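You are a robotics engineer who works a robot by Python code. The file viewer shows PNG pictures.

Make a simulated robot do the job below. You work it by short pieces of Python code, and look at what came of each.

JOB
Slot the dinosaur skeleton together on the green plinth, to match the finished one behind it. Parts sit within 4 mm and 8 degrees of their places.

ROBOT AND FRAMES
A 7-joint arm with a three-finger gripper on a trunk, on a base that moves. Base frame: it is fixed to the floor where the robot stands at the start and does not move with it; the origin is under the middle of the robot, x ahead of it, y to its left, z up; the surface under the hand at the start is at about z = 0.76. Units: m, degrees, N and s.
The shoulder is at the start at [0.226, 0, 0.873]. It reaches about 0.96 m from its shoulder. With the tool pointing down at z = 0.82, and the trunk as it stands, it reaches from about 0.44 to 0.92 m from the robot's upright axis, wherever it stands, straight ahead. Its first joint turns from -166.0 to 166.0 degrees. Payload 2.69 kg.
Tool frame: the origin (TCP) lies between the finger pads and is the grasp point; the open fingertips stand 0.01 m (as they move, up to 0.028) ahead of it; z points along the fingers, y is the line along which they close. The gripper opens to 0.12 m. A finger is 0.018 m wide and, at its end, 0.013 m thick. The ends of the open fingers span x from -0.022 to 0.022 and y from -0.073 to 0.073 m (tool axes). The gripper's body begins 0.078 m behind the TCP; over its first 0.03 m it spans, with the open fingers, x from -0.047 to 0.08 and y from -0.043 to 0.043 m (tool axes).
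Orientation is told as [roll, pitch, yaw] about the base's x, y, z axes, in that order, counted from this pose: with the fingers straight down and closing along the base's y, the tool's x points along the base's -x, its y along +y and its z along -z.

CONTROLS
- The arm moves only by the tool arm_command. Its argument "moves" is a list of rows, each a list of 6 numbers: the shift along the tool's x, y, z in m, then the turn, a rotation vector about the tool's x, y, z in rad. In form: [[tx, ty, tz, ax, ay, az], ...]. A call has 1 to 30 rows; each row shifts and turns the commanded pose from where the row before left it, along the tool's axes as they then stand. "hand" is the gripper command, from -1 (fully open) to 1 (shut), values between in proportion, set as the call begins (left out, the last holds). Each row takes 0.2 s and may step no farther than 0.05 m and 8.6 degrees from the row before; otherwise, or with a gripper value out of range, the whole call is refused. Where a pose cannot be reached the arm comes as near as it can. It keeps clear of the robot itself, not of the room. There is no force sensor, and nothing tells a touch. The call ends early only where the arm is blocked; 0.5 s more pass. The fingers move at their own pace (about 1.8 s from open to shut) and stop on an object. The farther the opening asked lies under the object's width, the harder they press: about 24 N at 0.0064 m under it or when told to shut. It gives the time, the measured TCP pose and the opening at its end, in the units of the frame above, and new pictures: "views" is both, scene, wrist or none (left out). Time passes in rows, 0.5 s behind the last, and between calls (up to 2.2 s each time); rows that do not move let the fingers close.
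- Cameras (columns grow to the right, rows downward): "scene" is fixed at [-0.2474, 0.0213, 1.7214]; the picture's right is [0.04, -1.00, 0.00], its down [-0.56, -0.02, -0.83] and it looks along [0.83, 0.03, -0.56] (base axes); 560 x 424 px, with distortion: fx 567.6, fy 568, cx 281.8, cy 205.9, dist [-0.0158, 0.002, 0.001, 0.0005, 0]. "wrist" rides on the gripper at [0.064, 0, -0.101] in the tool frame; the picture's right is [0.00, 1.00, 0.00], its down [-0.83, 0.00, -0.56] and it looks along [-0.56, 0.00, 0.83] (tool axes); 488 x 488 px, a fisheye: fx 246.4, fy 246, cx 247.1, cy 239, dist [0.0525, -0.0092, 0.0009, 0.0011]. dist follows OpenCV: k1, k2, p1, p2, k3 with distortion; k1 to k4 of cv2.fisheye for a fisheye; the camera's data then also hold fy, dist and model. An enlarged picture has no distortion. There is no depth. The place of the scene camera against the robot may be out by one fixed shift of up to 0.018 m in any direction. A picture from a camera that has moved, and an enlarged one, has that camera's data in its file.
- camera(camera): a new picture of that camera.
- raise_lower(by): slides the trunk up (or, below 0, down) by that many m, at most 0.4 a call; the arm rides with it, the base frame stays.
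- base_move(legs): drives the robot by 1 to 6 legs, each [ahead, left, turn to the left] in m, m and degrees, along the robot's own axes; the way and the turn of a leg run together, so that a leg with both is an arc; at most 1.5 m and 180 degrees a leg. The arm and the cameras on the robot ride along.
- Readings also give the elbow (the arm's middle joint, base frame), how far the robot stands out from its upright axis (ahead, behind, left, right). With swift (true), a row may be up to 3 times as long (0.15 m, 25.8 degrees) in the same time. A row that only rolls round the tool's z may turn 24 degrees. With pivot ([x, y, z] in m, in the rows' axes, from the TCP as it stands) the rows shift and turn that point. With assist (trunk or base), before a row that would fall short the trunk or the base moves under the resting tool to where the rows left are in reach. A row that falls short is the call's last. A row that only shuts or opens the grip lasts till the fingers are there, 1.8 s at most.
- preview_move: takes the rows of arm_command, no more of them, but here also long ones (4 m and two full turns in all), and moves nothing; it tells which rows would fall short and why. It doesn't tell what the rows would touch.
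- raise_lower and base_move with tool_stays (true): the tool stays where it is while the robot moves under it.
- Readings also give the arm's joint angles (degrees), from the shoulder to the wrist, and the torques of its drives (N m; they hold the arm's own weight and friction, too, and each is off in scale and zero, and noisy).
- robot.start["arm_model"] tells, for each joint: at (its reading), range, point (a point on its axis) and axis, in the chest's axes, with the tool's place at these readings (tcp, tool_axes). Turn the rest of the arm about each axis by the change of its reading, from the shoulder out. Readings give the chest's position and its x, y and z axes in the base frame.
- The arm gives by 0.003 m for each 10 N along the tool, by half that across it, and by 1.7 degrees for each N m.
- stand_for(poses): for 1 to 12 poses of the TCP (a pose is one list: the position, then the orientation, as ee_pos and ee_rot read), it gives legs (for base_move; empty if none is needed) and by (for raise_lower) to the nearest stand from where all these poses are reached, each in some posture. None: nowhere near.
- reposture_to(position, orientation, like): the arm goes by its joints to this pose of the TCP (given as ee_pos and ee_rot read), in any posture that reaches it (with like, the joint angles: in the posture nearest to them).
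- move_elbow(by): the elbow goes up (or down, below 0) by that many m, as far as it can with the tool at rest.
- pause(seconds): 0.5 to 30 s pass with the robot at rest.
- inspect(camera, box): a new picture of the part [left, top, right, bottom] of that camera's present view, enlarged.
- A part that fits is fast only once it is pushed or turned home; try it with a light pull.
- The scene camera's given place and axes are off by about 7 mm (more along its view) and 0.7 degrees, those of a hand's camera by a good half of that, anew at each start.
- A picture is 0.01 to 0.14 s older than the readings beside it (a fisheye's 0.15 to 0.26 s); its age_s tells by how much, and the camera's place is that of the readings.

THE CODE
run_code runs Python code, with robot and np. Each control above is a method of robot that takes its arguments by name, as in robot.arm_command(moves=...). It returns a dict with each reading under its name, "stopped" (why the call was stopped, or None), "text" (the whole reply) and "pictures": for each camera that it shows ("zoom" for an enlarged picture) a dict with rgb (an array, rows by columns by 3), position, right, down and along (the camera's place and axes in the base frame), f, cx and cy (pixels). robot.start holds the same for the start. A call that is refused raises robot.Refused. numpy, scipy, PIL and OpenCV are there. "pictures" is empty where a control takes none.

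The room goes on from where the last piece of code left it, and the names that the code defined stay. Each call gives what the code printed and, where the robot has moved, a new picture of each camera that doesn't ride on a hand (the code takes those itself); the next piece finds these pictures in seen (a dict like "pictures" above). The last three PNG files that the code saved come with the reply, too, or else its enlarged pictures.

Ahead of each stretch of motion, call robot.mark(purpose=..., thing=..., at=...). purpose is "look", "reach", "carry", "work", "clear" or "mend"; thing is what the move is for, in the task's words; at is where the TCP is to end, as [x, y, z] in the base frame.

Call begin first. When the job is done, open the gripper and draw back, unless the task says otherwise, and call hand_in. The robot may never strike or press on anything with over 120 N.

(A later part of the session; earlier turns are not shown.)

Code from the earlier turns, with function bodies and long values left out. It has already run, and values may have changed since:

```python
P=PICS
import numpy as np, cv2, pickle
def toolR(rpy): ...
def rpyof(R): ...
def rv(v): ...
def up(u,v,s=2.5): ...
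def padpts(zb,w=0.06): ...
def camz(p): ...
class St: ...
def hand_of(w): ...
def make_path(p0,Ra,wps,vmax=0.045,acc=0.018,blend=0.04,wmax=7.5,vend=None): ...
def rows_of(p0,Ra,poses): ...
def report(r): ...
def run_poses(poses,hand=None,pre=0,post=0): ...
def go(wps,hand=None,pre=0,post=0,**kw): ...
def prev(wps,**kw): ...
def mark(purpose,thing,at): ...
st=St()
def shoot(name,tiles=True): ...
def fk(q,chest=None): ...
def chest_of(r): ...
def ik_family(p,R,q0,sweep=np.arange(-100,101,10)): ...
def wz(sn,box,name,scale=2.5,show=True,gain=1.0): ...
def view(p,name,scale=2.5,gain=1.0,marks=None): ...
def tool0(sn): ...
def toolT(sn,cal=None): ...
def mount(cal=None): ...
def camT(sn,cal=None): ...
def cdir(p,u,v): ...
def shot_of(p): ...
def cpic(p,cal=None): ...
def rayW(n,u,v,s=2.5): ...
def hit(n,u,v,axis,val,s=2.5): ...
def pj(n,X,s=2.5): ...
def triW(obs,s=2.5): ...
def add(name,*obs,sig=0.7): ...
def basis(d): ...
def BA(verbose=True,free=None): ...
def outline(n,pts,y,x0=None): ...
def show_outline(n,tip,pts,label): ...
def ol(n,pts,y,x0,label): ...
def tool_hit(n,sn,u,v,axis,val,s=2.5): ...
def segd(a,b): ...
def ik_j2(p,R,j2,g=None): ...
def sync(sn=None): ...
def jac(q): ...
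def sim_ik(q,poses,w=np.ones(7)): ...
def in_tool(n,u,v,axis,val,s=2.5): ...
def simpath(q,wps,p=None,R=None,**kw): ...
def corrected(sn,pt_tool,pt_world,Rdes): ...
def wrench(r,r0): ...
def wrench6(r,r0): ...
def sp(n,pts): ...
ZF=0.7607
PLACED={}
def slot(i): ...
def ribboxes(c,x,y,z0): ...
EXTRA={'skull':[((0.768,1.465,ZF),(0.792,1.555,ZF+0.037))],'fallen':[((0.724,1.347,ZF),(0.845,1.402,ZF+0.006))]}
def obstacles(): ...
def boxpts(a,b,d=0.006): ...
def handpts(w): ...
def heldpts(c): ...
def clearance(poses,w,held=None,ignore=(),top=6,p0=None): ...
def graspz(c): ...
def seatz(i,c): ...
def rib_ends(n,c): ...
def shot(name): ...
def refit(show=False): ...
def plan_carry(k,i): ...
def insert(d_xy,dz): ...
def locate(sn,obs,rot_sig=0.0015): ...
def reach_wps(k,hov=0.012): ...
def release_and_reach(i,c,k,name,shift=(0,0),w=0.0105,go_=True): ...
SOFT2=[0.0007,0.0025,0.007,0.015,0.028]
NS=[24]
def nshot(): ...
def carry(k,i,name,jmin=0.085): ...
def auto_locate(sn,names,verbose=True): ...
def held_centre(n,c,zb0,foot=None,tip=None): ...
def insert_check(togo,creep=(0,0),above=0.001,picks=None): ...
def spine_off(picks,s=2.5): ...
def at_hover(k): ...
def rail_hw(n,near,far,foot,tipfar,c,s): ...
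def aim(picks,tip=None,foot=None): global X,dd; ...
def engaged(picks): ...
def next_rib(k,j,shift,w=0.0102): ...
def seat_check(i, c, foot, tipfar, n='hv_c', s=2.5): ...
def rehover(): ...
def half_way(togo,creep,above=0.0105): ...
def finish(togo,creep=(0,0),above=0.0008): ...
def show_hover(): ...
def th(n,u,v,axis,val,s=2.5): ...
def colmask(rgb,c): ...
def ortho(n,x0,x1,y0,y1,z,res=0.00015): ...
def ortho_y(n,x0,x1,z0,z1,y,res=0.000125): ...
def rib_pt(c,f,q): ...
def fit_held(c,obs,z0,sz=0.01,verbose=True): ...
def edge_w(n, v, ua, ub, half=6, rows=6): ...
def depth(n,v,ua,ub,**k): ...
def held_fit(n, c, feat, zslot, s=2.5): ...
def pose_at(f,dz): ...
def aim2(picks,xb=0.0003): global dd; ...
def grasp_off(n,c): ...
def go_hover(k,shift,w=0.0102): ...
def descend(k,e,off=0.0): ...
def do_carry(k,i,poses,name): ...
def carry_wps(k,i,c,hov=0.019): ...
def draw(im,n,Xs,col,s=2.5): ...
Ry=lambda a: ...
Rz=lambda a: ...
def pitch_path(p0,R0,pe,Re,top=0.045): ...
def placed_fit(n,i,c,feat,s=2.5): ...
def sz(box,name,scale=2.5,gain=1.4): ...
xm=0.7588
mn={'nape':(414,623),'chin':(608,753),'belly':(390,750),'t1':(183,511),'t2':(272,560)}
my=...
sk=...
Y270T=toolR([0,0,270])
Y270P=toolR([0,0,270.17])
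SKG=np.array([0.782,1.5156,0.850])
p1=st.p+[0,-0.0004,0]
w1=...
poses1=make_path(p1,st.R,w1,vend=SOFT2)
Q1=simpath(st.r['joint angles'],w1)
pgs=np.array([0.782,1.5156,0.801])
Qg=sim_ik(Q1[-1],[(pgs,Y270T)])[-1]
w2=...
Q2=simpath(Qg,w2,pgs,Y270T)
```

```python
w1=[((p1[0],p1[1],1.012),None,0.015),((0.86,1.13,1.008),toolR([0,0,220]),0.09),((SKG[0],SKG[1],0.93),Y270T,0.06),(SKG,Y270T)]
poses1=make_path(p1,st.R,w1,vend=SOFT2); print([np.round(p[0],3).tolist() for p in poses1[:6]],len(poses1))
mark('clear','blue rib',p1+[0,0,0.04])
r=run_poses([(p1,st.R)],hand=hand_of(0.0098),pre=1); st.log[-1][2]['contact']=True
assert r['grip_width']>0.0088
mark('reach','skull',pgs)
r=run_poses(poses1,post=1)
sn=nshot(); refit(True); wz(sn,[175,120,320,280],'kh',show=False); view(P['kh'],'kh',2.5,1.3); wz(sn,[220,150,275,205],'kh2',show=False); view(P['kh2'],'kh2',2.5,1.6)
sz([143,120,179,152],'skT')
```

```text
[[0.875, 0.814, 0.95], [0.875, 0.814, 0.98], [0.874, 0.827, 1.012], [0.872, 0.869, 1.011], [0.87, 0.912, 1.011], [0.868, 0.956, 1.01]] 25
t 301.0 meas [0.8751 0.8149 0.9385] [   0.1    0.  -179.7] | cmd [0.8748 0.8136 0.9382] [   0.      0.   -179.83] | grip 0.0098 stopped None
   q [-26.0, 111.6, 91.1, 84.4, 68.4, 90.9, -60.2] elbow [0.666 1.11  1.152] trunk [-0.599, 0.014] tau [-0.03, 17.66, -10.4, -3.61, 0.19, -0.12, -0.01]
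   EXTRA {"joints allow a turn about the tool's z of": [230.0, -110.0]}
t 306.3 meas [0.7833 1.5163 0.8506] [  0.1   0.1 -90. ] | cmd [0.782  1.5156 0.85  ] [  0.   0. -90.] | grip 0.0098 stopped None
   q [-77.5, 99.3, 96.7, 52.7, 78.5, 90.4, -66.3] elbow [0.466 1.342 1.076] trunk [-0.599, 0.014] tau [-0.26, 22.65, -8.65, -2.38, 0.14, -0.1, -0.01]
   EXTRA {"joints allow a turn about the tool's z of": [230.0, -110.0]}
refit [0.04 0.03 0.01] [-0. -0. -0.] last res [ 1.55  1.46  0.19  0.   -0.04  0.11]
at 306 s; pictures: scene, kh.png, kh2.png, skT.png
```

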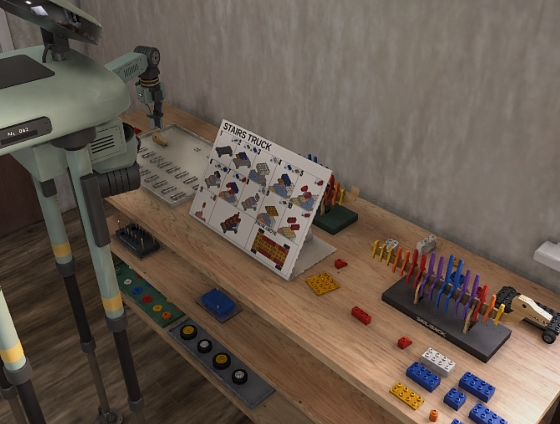

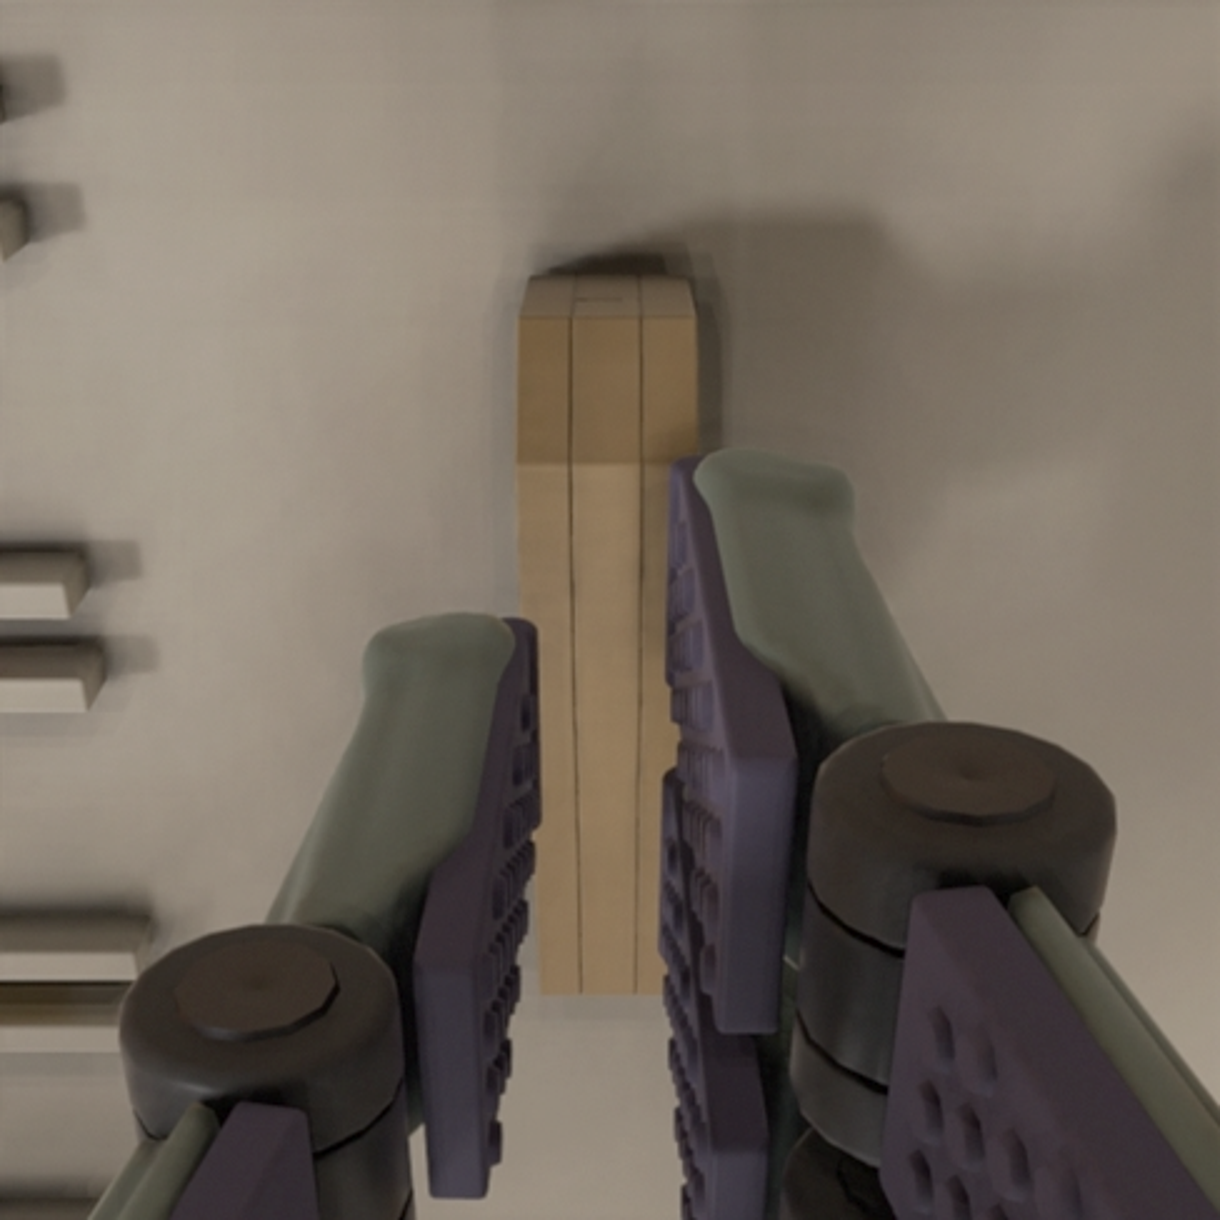

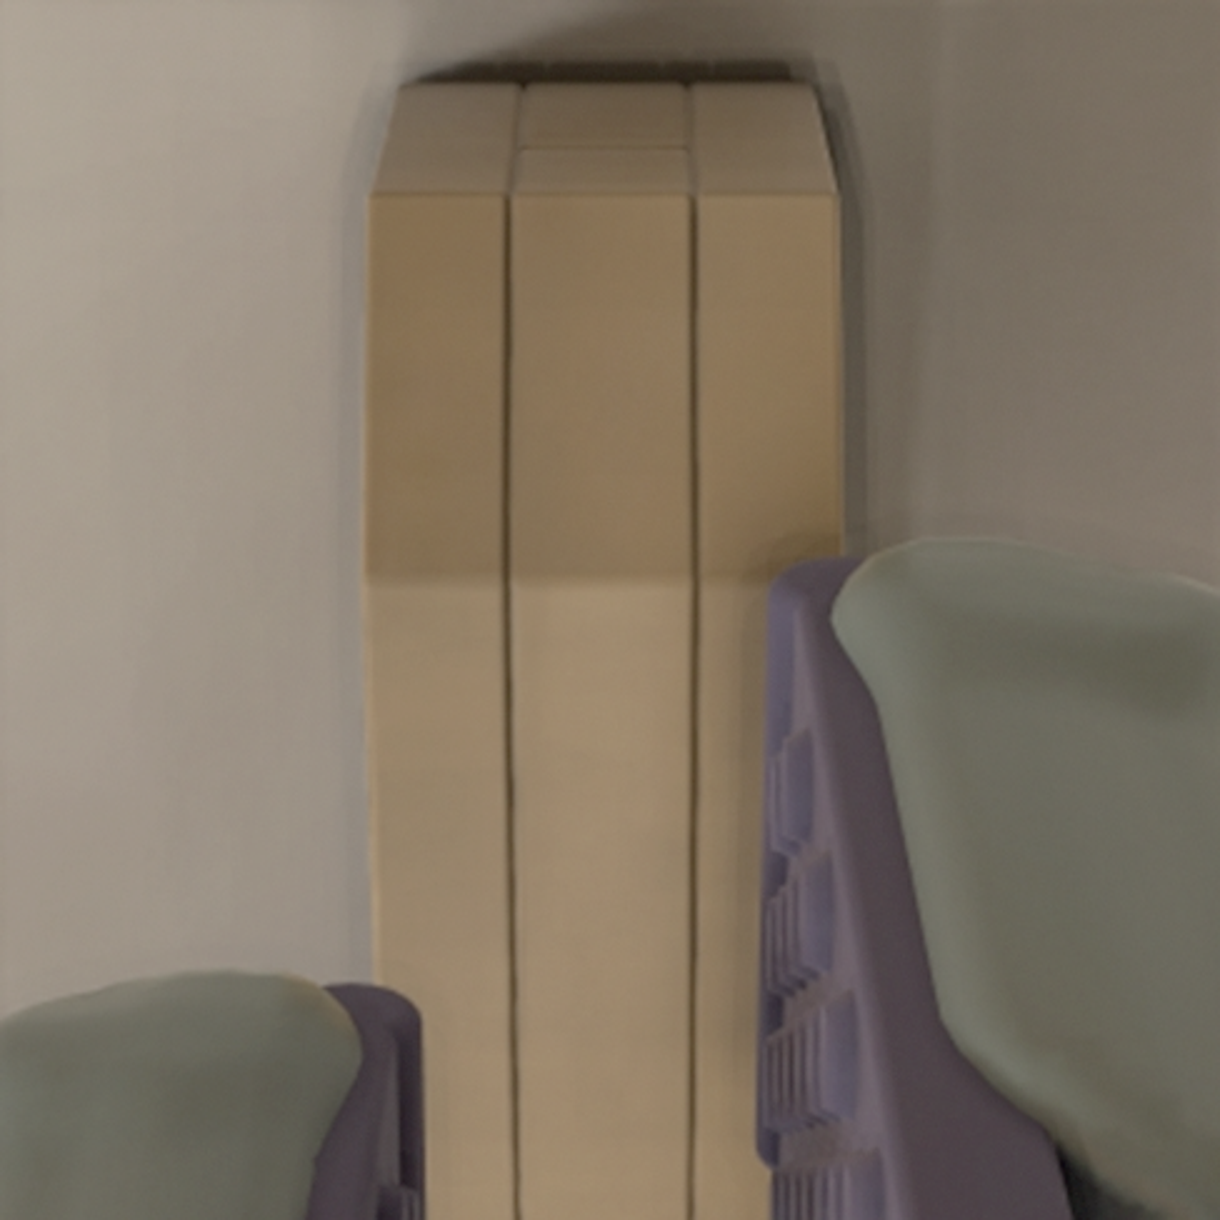

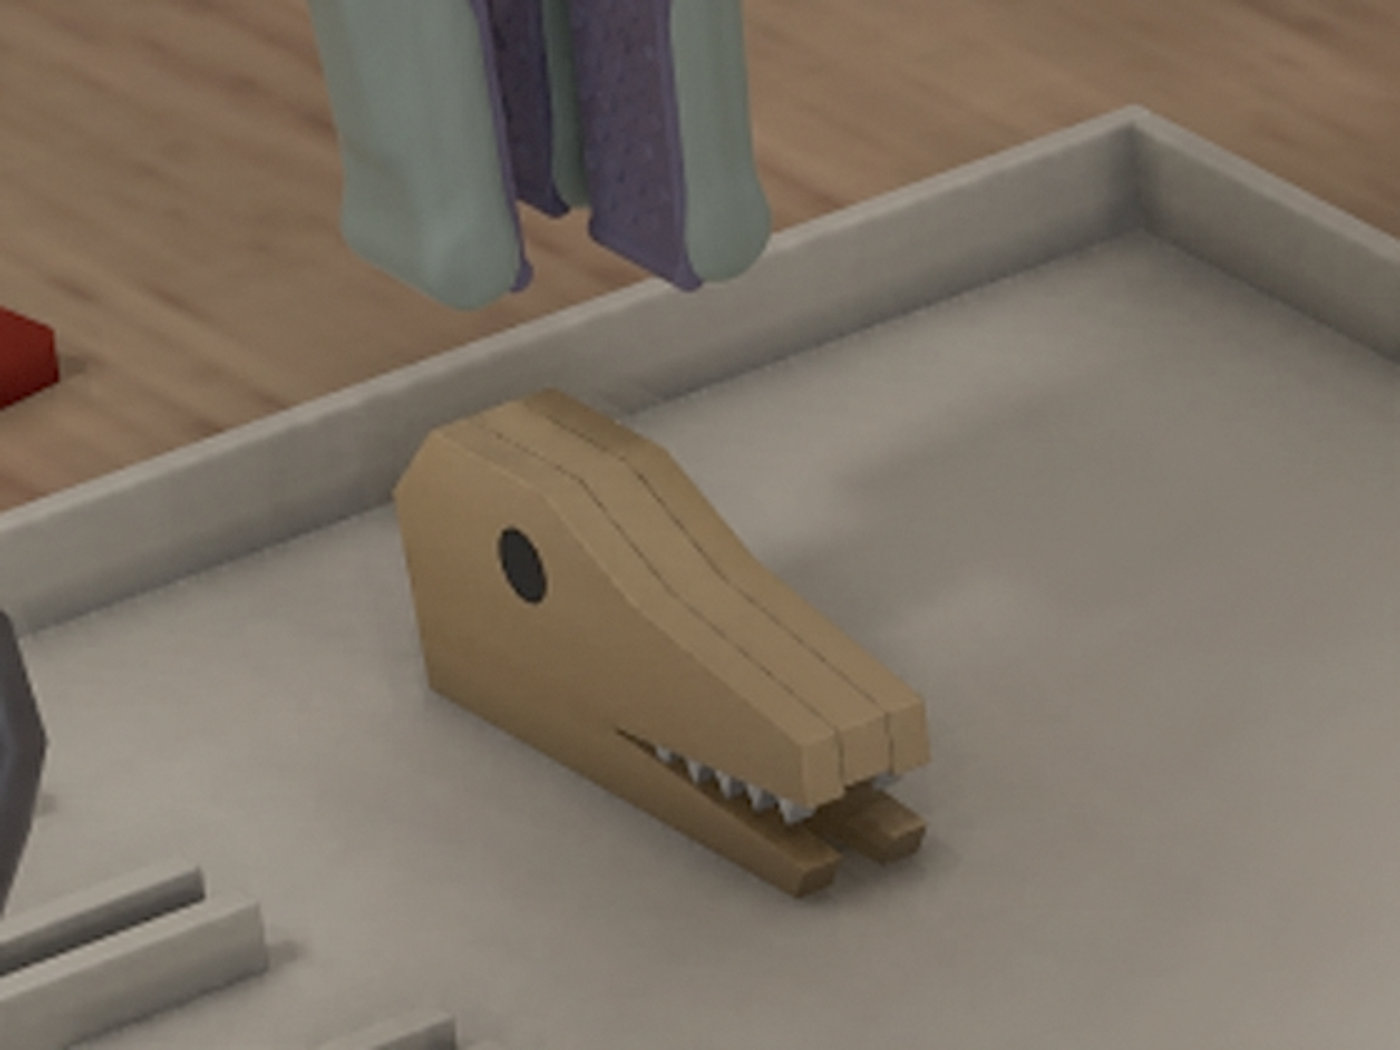

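```python
t,R=toolT('s%d'%NS[0]); zf_=t[2]-ZF; print(t,zf_,R.T@(t-st.p)*1000)
print('side view',{k:(hit('skT',*v,0,0.7742)[1:]-[0,ZF]).round(4).tolist() for k,v in dict(backbot=(431,688),backtop=(394,492),topB=(432,434),topF=(547,497),brow=(636,609),noseT=(800,745),jawB=(800,897),eye=(523,566)).items()})
for nm,v,us,h in [('backbot',84,(400,523,688,812),0),('backtop',193,(371,509,693,838),0.0238),('topB',578,(366,507,695,843),0.0343)]:
    print(nm,[(th('kh2',u,v,2,zf_-h)[:2]*1000).round(2).tolist() for u in us])
print('nose',[(th('kh',u,994,2,zf_-0.0215)[:2]*1000).round(2).tolist() for u in (581,636)])
a=th('kh2',605,84,2,zf_); b=th('kh2',605,193,2,zf_-0.0238)
for h in (0.012,0.013,0.014,0.015,0.016): print(h,(th('kh2',605,148,2,zf_-h)[0]-(a[0]+(b[0]-a[0])*h/0.0238))*1000)
```

```text
[0.7836 1.5171 0.8502] 0.08949809339088888 [ 1.452   1.5482 -0.1876]
side view {'backbot': [1.5369, -0.0008], 'backtop': [1.5392, 0.0228], 'topB': [1.5292, 0.0336], 'topF': [1.5063, 0.0339], 'brow': [1.4905, 0.0258], 'noseT': [1.4598, 0.0204], 'jawB': [1.4638, 0.0002], 'eye': [1.5134, 0.0229]}
backbot [[19.82, -7.8], [19.83, -2.94], [19.84, 3.57], [19.84, 8.46]]
backtop [[21.75, -7.79], [21.76, -2.98], [21.77, 3.44], [21.77, 8.5]]
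topB [[11.62, -7.76], [11.62, -2.94], [11.64, 3.49], [11.64, 8.55]]
nose [[-56.74, -2.81], [-56.72, 3.69]]
0.012 -0.44686239977295705
0.013 -0.2800138891709131
0.014 -0.1131653785688587
0.015 0.05368313203318875
0.016 0.22053164263524314
at 306 s; pictures: none, as the robot has not moved
```

```python
p=st.p+st.R@np.array([0.0,0.001,0]); p[2]=ZF+0.040
r=go([((p[0],p[1],st.p[2]-0.008),None,0.005),(p,None)],hand=hand_of(0.030),acc=0.007,vend=[0.001,0.003,0.008,0.014],pre=0)
sn=nshot(); wz(sn,[175,120,320,280],'kg',show=False); view(P['kg'],'kg',2.5,1.3); print(toolT(sn)[0])
```

```text
t 308.0 meas [0.7835 1.5169 0.801 ] [  0.1   0.1 -90. ] | cmd [0.783  1.5156 0.8007] [  0.  -0. -90.] | grip 0.03 stopped None
   q [-77.7, 95.7, 98.6, 53.8, 80.3, 86.5, -67.0] elbow [0.467 1.343 1.054] trunk [-0.599, 0.014] tau [0.31, 22.4, -8.67, -2.59, 0.03, 0.02, 0.09]
   EXTRA {"joints allow a turn about the tool's z of": [240.0, -100.0]}
[0.7837 1.5171 0.8008]
at 308 s; pictures: scene, kg.png
```

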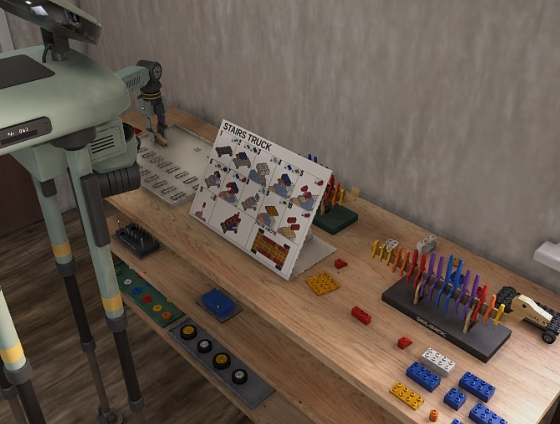

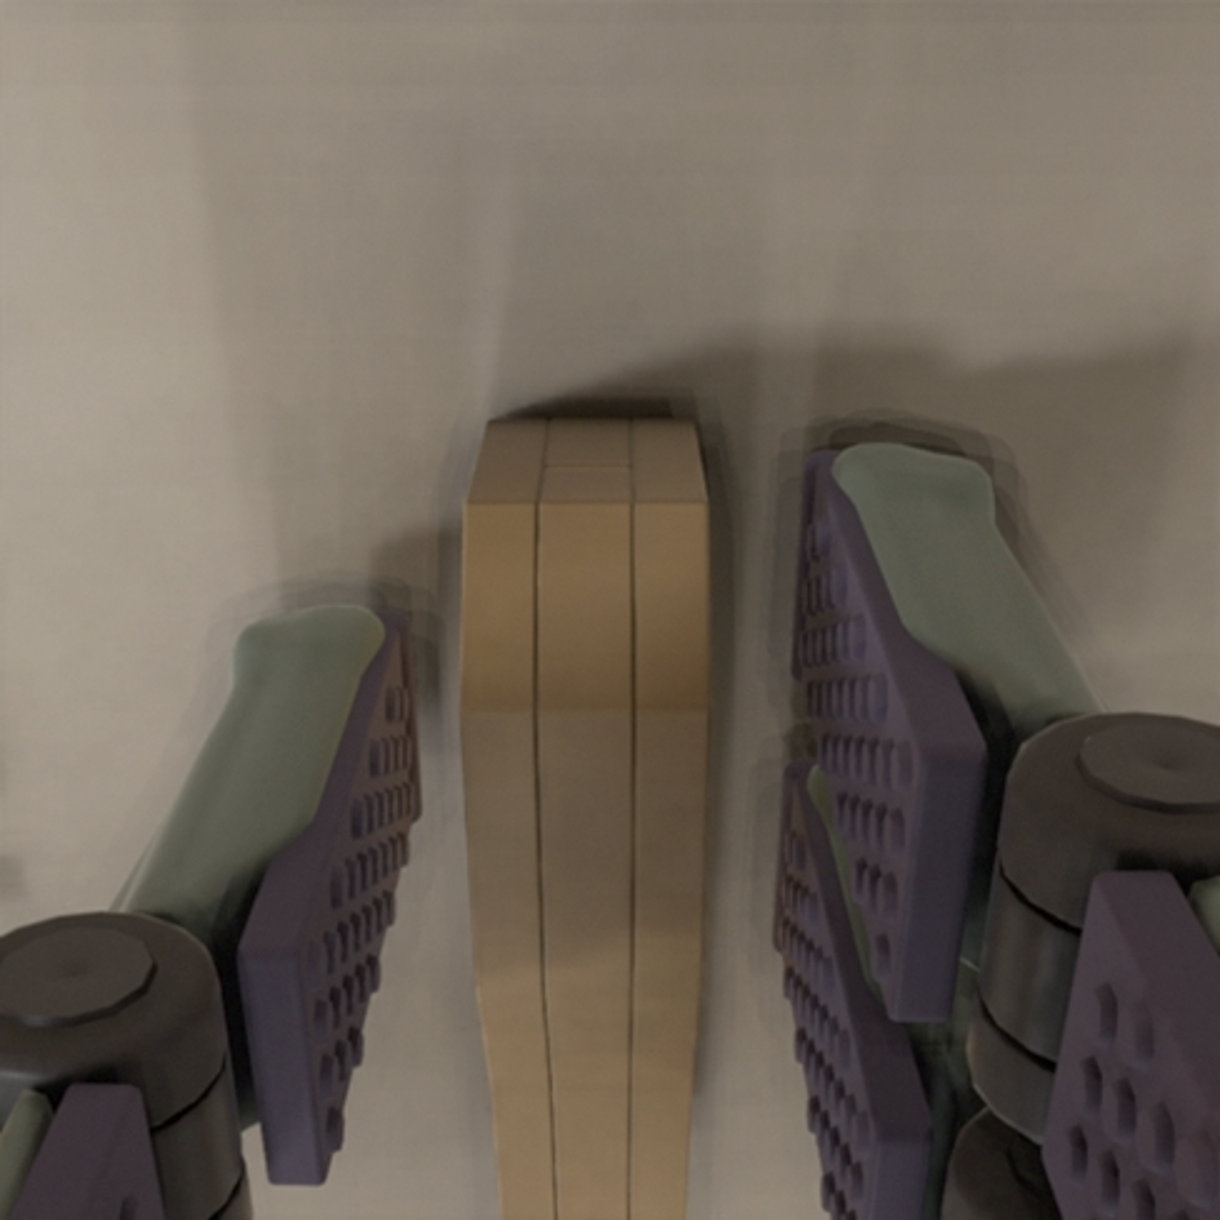

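```python
for zf_ in (0.039,0.040,0.041):
    print(zf_,[[(th('kg',u,v,2,zf_-h)[:2]*1000).round(2).tolist() for u in us] for v,us,h in [(420,(489,693),0),(502,(466,707),0.0238),(710,(461,711),0.0343)]])
mark('carry','skull',(0.8707,0.6642,0.930))
r=run_poses([(st.p+st.R@np.array([0,-0.0009,0]),st.R)],hand=1.0,post=2); st.log[-1][2]['contact']=True
sn=nshot(); wz(sn,[200,140,295,280],'kg2',show=False); view(P['kg2'],'kg2',2.5,1.5)
```

```text
0.039 [[[20.68, -9.0], [20.7, 7.19]], [[22.64, -9.02], [22.66, 7.18]], [[12.38, -9.06], [12.41, 7.31]]]
0.04 [[[20.36, -9.07], [20.39, 7.23]], [[22.27, -9.11], [22.3, 7.24]], [[11.87, -9.16], [11.91, 7.37]]]
0.041 [[[20.05, -9.14], [20.07, 7.28]], [[21.91, -9.2], [21.93, 7.3]], [[11.37, -9.26], [11.41, 7.44]]]
t 309.4 meas [0.7836 1.5168 0.8009] [  0.1   0.1 -90. ] | cmd [0.7821 1.5156 0.8007] [  0.  -0. -90.] | grip 0.0162 stopped None
   q [-77.7, 95.7, 98.6, 53.8, 80.3, 86.5, -67.0] elbow [0.467 1.343 1.054] trunk [-0.599, 0.014] tau [-0.47, 22.94, -8.49, -2.12, 0.03, 0.0, -0.03]
   EXTRA {"joints allow a turn about the tool's z of": [240.0, -100.0]}
at 309 s; pictures: scene, kg2.png
```

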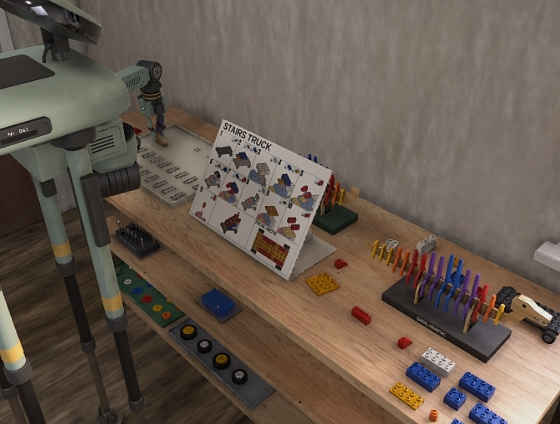

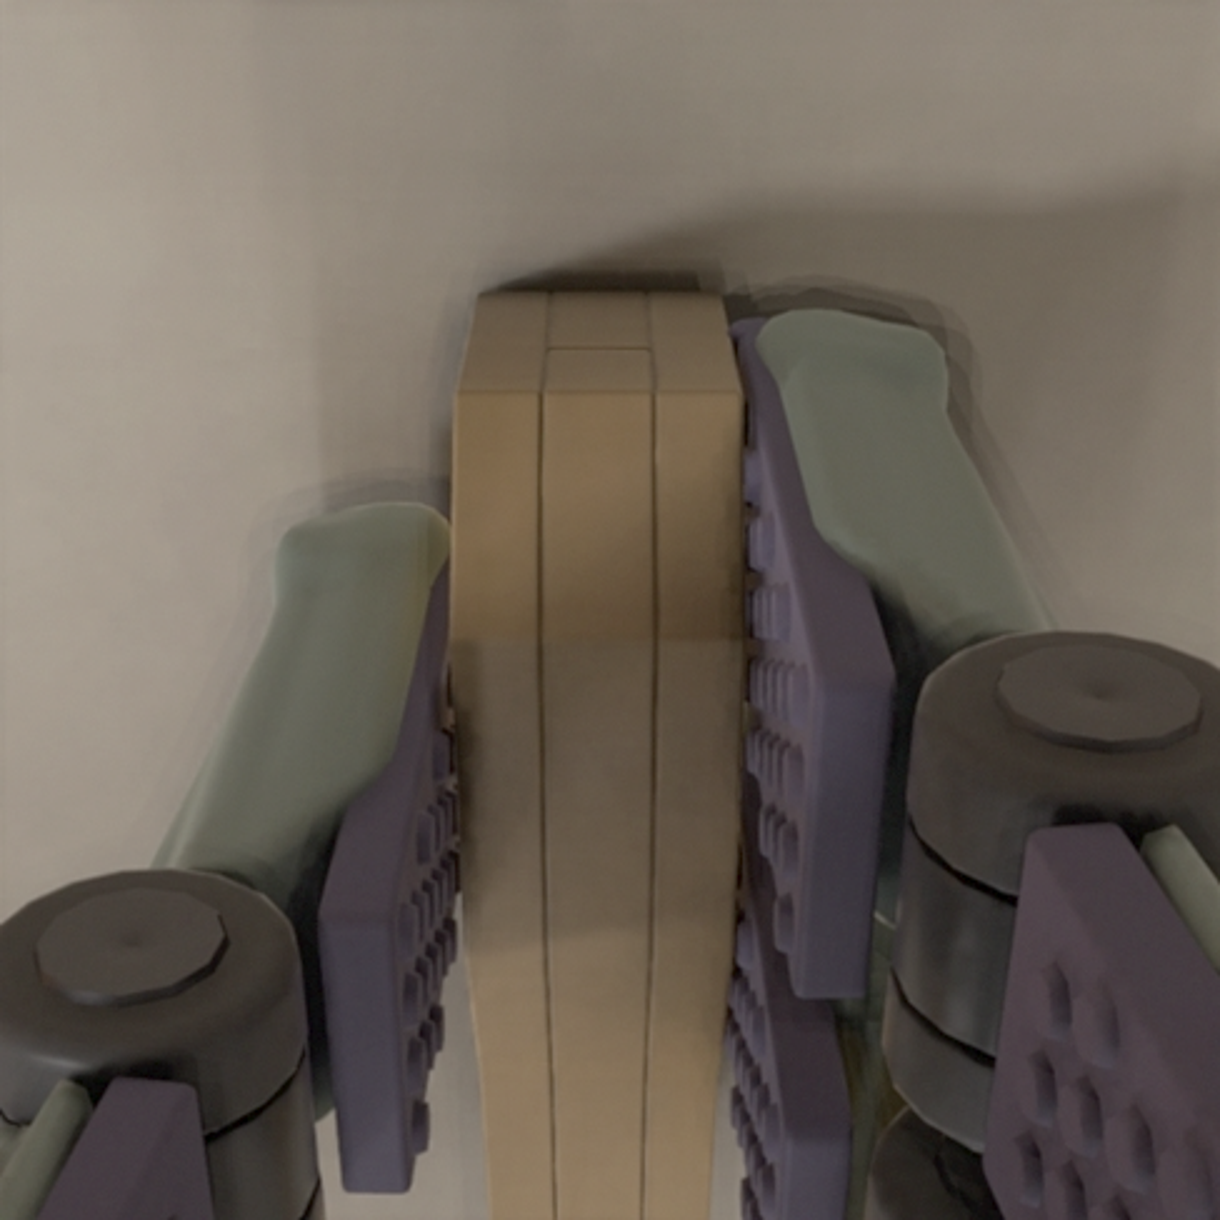

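```python
del EXTRA['skull']
w2=[((st.p[0],st.p[1],0.87),None,0.04),((0.862,1.17,1.008),Y270P,0.12),((0.8707,0.6642,1.008),Y270P,0.025),((0.8707,0.6642,0.9785),None)]
poses=make_path(st.p,st.R,w2,vend=SOFT2); hs=np.array([[x,y,z] for x in np.linspace(-0.057,0.022,20) for y in (-0.008,0.008) for z in (0.006,0.02,0.04)])
cl=clearance(poses,0.016,hs,top=6); Q2=simpath(st.r['joint angles'],w2); print(len(poses),[np.round(p[0],3).tolist() for p in poses[-9:]])
pv=robot.preview_move(moves=np.array(rows_of(st.p,st.R,poses)).tolist()); print(pv['text'])
```

```text
clear(mm,row/27): part-rib6 28@18, part-rib7 29@18, part-neck 36@29, hand-traywall 44@0, hand-rib4 85@29
n 24 end q [  -1.  116.  100.   62.   63.   94. -152.] j2 range 97.0 121.0 j6 max 96.0 card min 0.161 at 23
27 [[0.868, 0.826, 1.008], [0.869, 0.783, 1.008], [0.869, 0.739, 1.008], [0.87, 0.696, 1.008], [0.871, 0.67, 1.001], [0.871, 0.665, 0.988], [0.871, 0.664, 0.982], [0.871, 0.664, 0.979], [0.871, 0.664, 0.978]]
every row is in reach
at 309 s; pictures: scene
```

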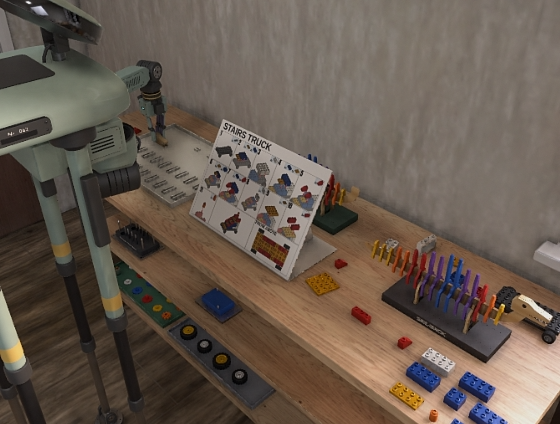

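```python
r=run_poses(poses,post=1); st.log[-1][2]['hover']=True
sn=nshot(); wz(sn,[100,20,395,260],'nw',show=False); view(P['nw'],'nw',2.5,1.5); wz(sn,[215,130,280,195],'nc',show=False); view(P['nc'],'nc',2.5,1.6)
sz([328,148,384,208],'skN')
```

```text
t 315.1 meas [0.8702 0.6643 0.9806] [  0.1   0.1 -90. ] | cmd [0.8707 0.6642 0.9785] [  0.     0.   -89.83] | grip 0.0162 stopped None
   q [-1.1, 113.1, 95.0, 62.0, 67.3, 96.6, -152.7] elbow [0.679 0.968 1.163] trunk [-0.599, 0.014] tau [-0.95, 20.74, -8.87, -3.82, 0.15, -0.07, 0.01]
   EXTRA {"joints allow a turn about the tool's z of": [320.0, -20.0]}
at 315 s; pictures: scene, nw.png, nc.png, skN.png
```

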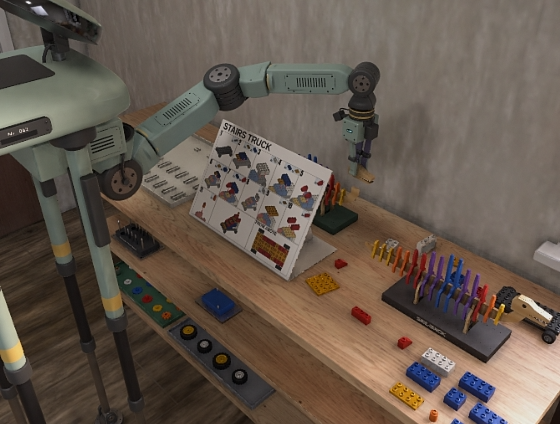

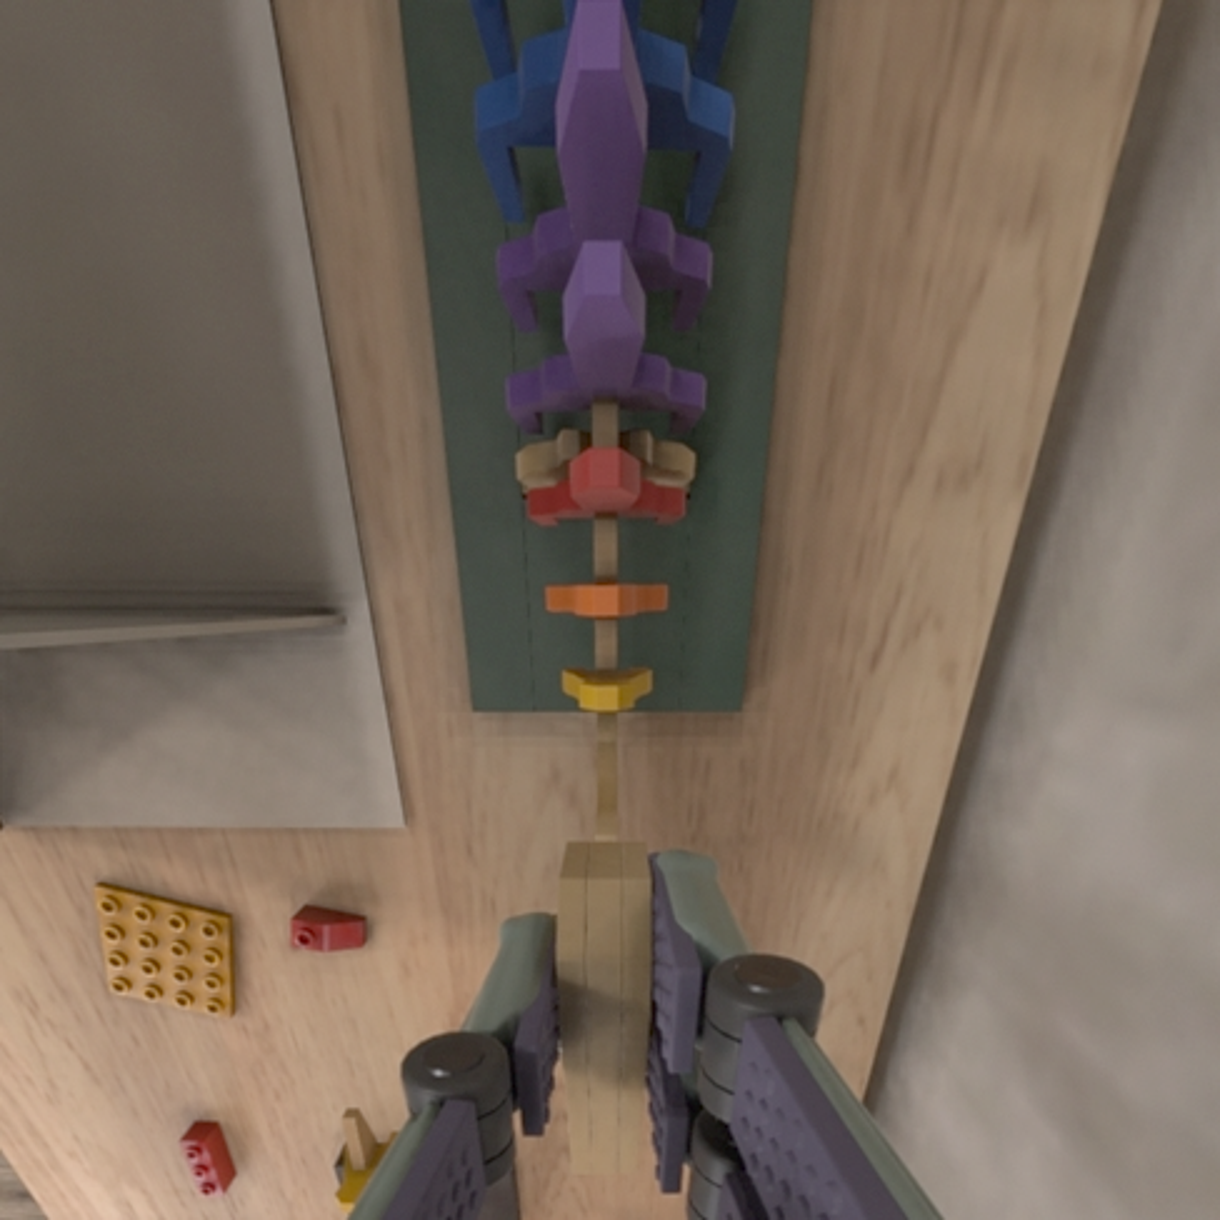

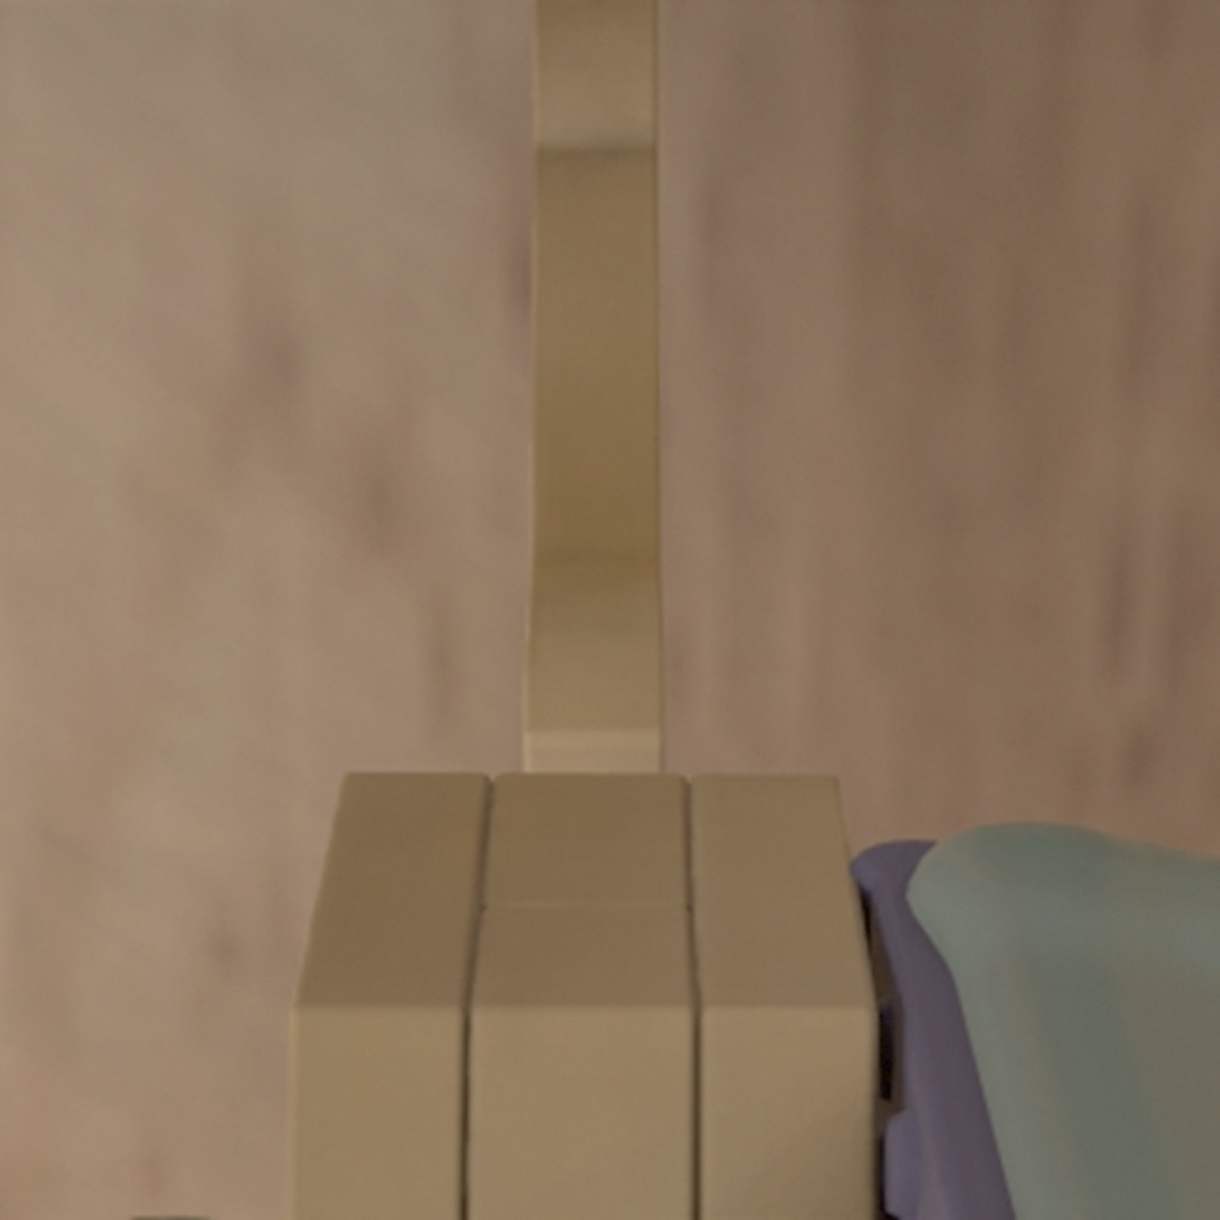

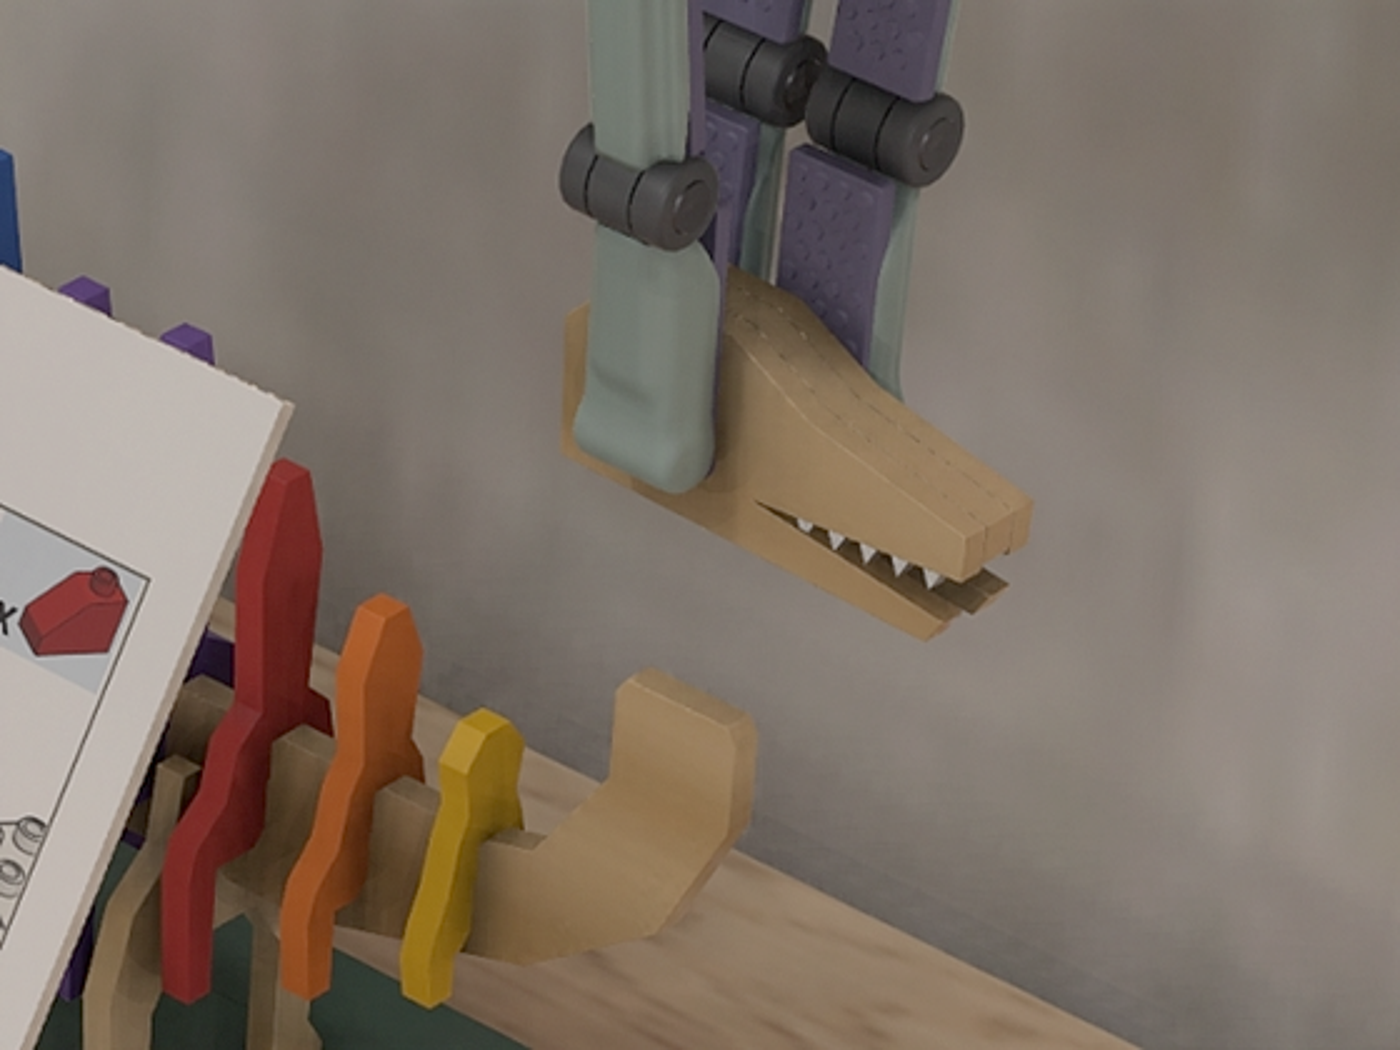

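```python
sn='s%d'%NS[0]; t,R=toolT(sn); print(t,t-st.p,rpyof(R))
def seam_u(n,v,u,rows=4,half=4):
    im=P[n]['rgb'].astype(float).sum(2); vv=int(v/2.5); prof=im[vv-rows:vv+rows+1].mean(0); j=int(u/2.5); j=j-half+np.argmin(prof[j-half:j+half+1])
    base=0.5*(prof[j-4]+prof[j+4]); w=np.clip(base-prof[j-2:j+3],0,None); return ((np.arange(j-2,j+3)+0.5)@w/w.sum())*2.5
def sk_in_tool(n,pts,verbose=True):
    o=[]
    for v,ua,ub,h in pts:
        a=th(n,seam_u(n,v,ua),v,2,0.040-h); b=th(n,seam_u(n,v,ub),v,2,0.040-h); o.append([0.5*(a[0]+b[0]),0.5*(a[1]+b[1]),0.040-h,b[1]-a[1]])
    if verbose: print((np.array(o)*1000).round(2))
    return np.array(o)
SKP=sk_in_tool('nc',[(800,488,687,0.0025),(1020,467,698,0.0243),(1200,465,699,0.029)])
print('backbot',th('nc',590,775,2,0.040)*1000)
wz(sn,[215,190,280,255],'nc2',show=False); view(P['nc2'],'nc2',2,1.6)
def neck_in_tool(n,pts,t,R):
    o=[]
    for v,ua,ub,zw in pts:
        a,b=edge_w(n,v,ua,ub,half=3,rows=4); A=R.T@(hit(n,a,v,2,zw)-t); B=R.T@(hit(n,b,v,2,zw)-t); o.append([*(0.5*(A+B)),B[1]-A[1]]); 
    print((np.array(o)*1000).round(2)); return np.array(o)
NK=neck_in_tool('nc',[(175,537,657,0.866),(350,535,659,0.874),(545,532,661,0.8835),(715,525,662,0.8995),(752,524,662,0.9023)],t,R)
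print('world',hit('nc',597,150,2,0.8646).round(4),hit('nc',597,557,2,0.8838).round(4),hit('nc',593,731,2,0.9013).round(4))
print('scene: skull',{k:hit('skN',*v,0,0.8707-0.00815).round(4)[1:].tolist() for k,v in dict(backbot=(563,452),jawB=(927,641),noseT=(962,536),mouth=(756,502)).items()})
print('scene: tab',{k:hit('skN',*v,0,0.8707-0.003).round(4)[1:].tolist() for k,v in dict(tabBt=(616,691),topB=(628,679),topF=(730,727),tabFt=(738,743),tabB=(609,778),nape=(535,850)).items()})
```

```text
[0.8714 0.6651 0.9796] [0.0007 0.0009 0.0011] [  0.07     0.0848 -89.8373]
[[19.86 -0.08 37.5   6.45]
 [20.69 -0.1  15.7   6.48]
 [17.28 -0.12 11.    6.43]]
backbot [19.8812 -0.015  40.    ]
[[ 24.82  -0.12 113.64   5.72]
 [ 18.74  -0.06 105.63   5.69]
 [ 12.43  -0.04  96.12   5.73]
 [  9.62  -0.16  80.12   5.82]
 [  8.92  -0.18  77.32   5.77]]
world [0.8714 0.6909 0.8646] [0.8715 0.6772 0.8838] [0.8714 0.6747 0.9013]
scene: skull {'backbot': [0.6859, 0.9409], 'jawB': [0.6141, 0.9381], 'noseT': [0.6097, 0.9583], 'mouth': [0.6482, 0.9479]}
scene: tab {'tabBt': [0.6758, 0.8998], 'topB': [0.6737, 0.903], 'topF': [0.6532, 0.9033], 'tabFt': [0.6514, 0.9012], 'tabB': [0.6758, 0.8838], 'nape': [0.6894, 0.8642]}
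at 315 s; pictures: nc2.png
```

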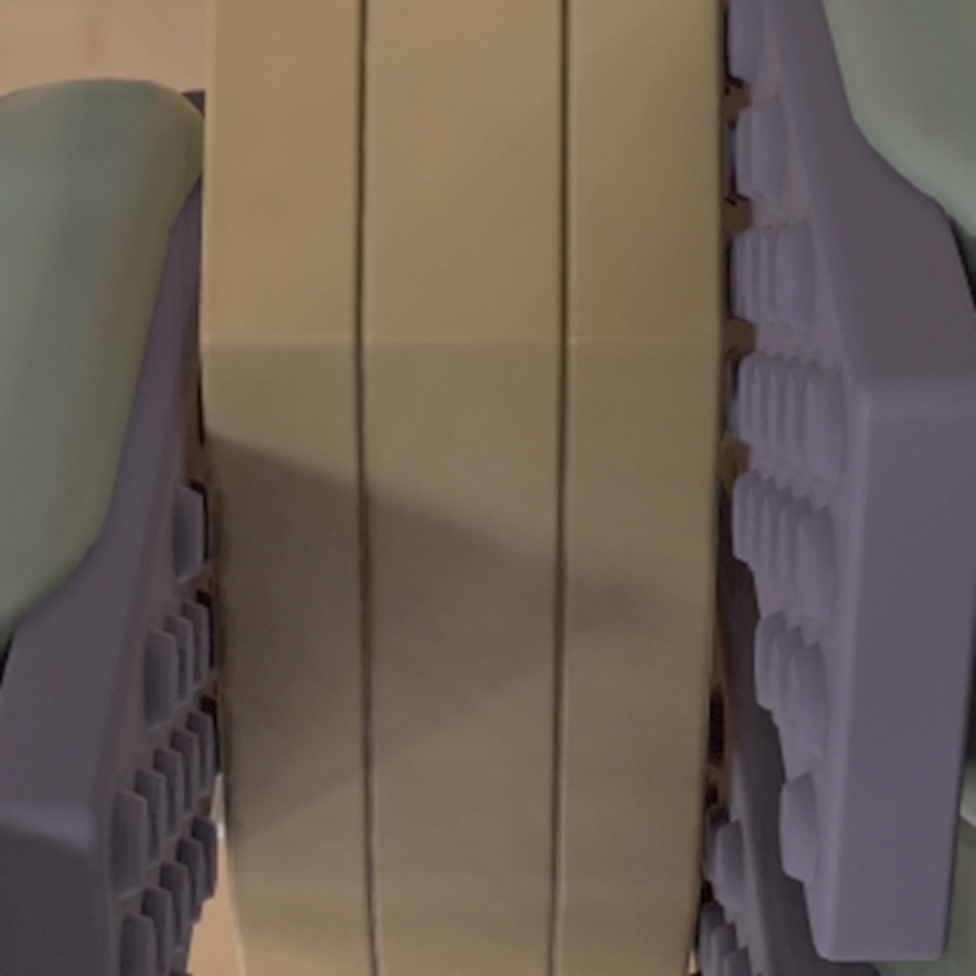

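```python
wz(sn,[215,235,280,300],'nc3',show=False); view(P['nc3'],'nc3',2,1.6)
sz([348,158,376,186],'skH')
```

```text
at 315 s; pictures: nc3.png, skH.png
```

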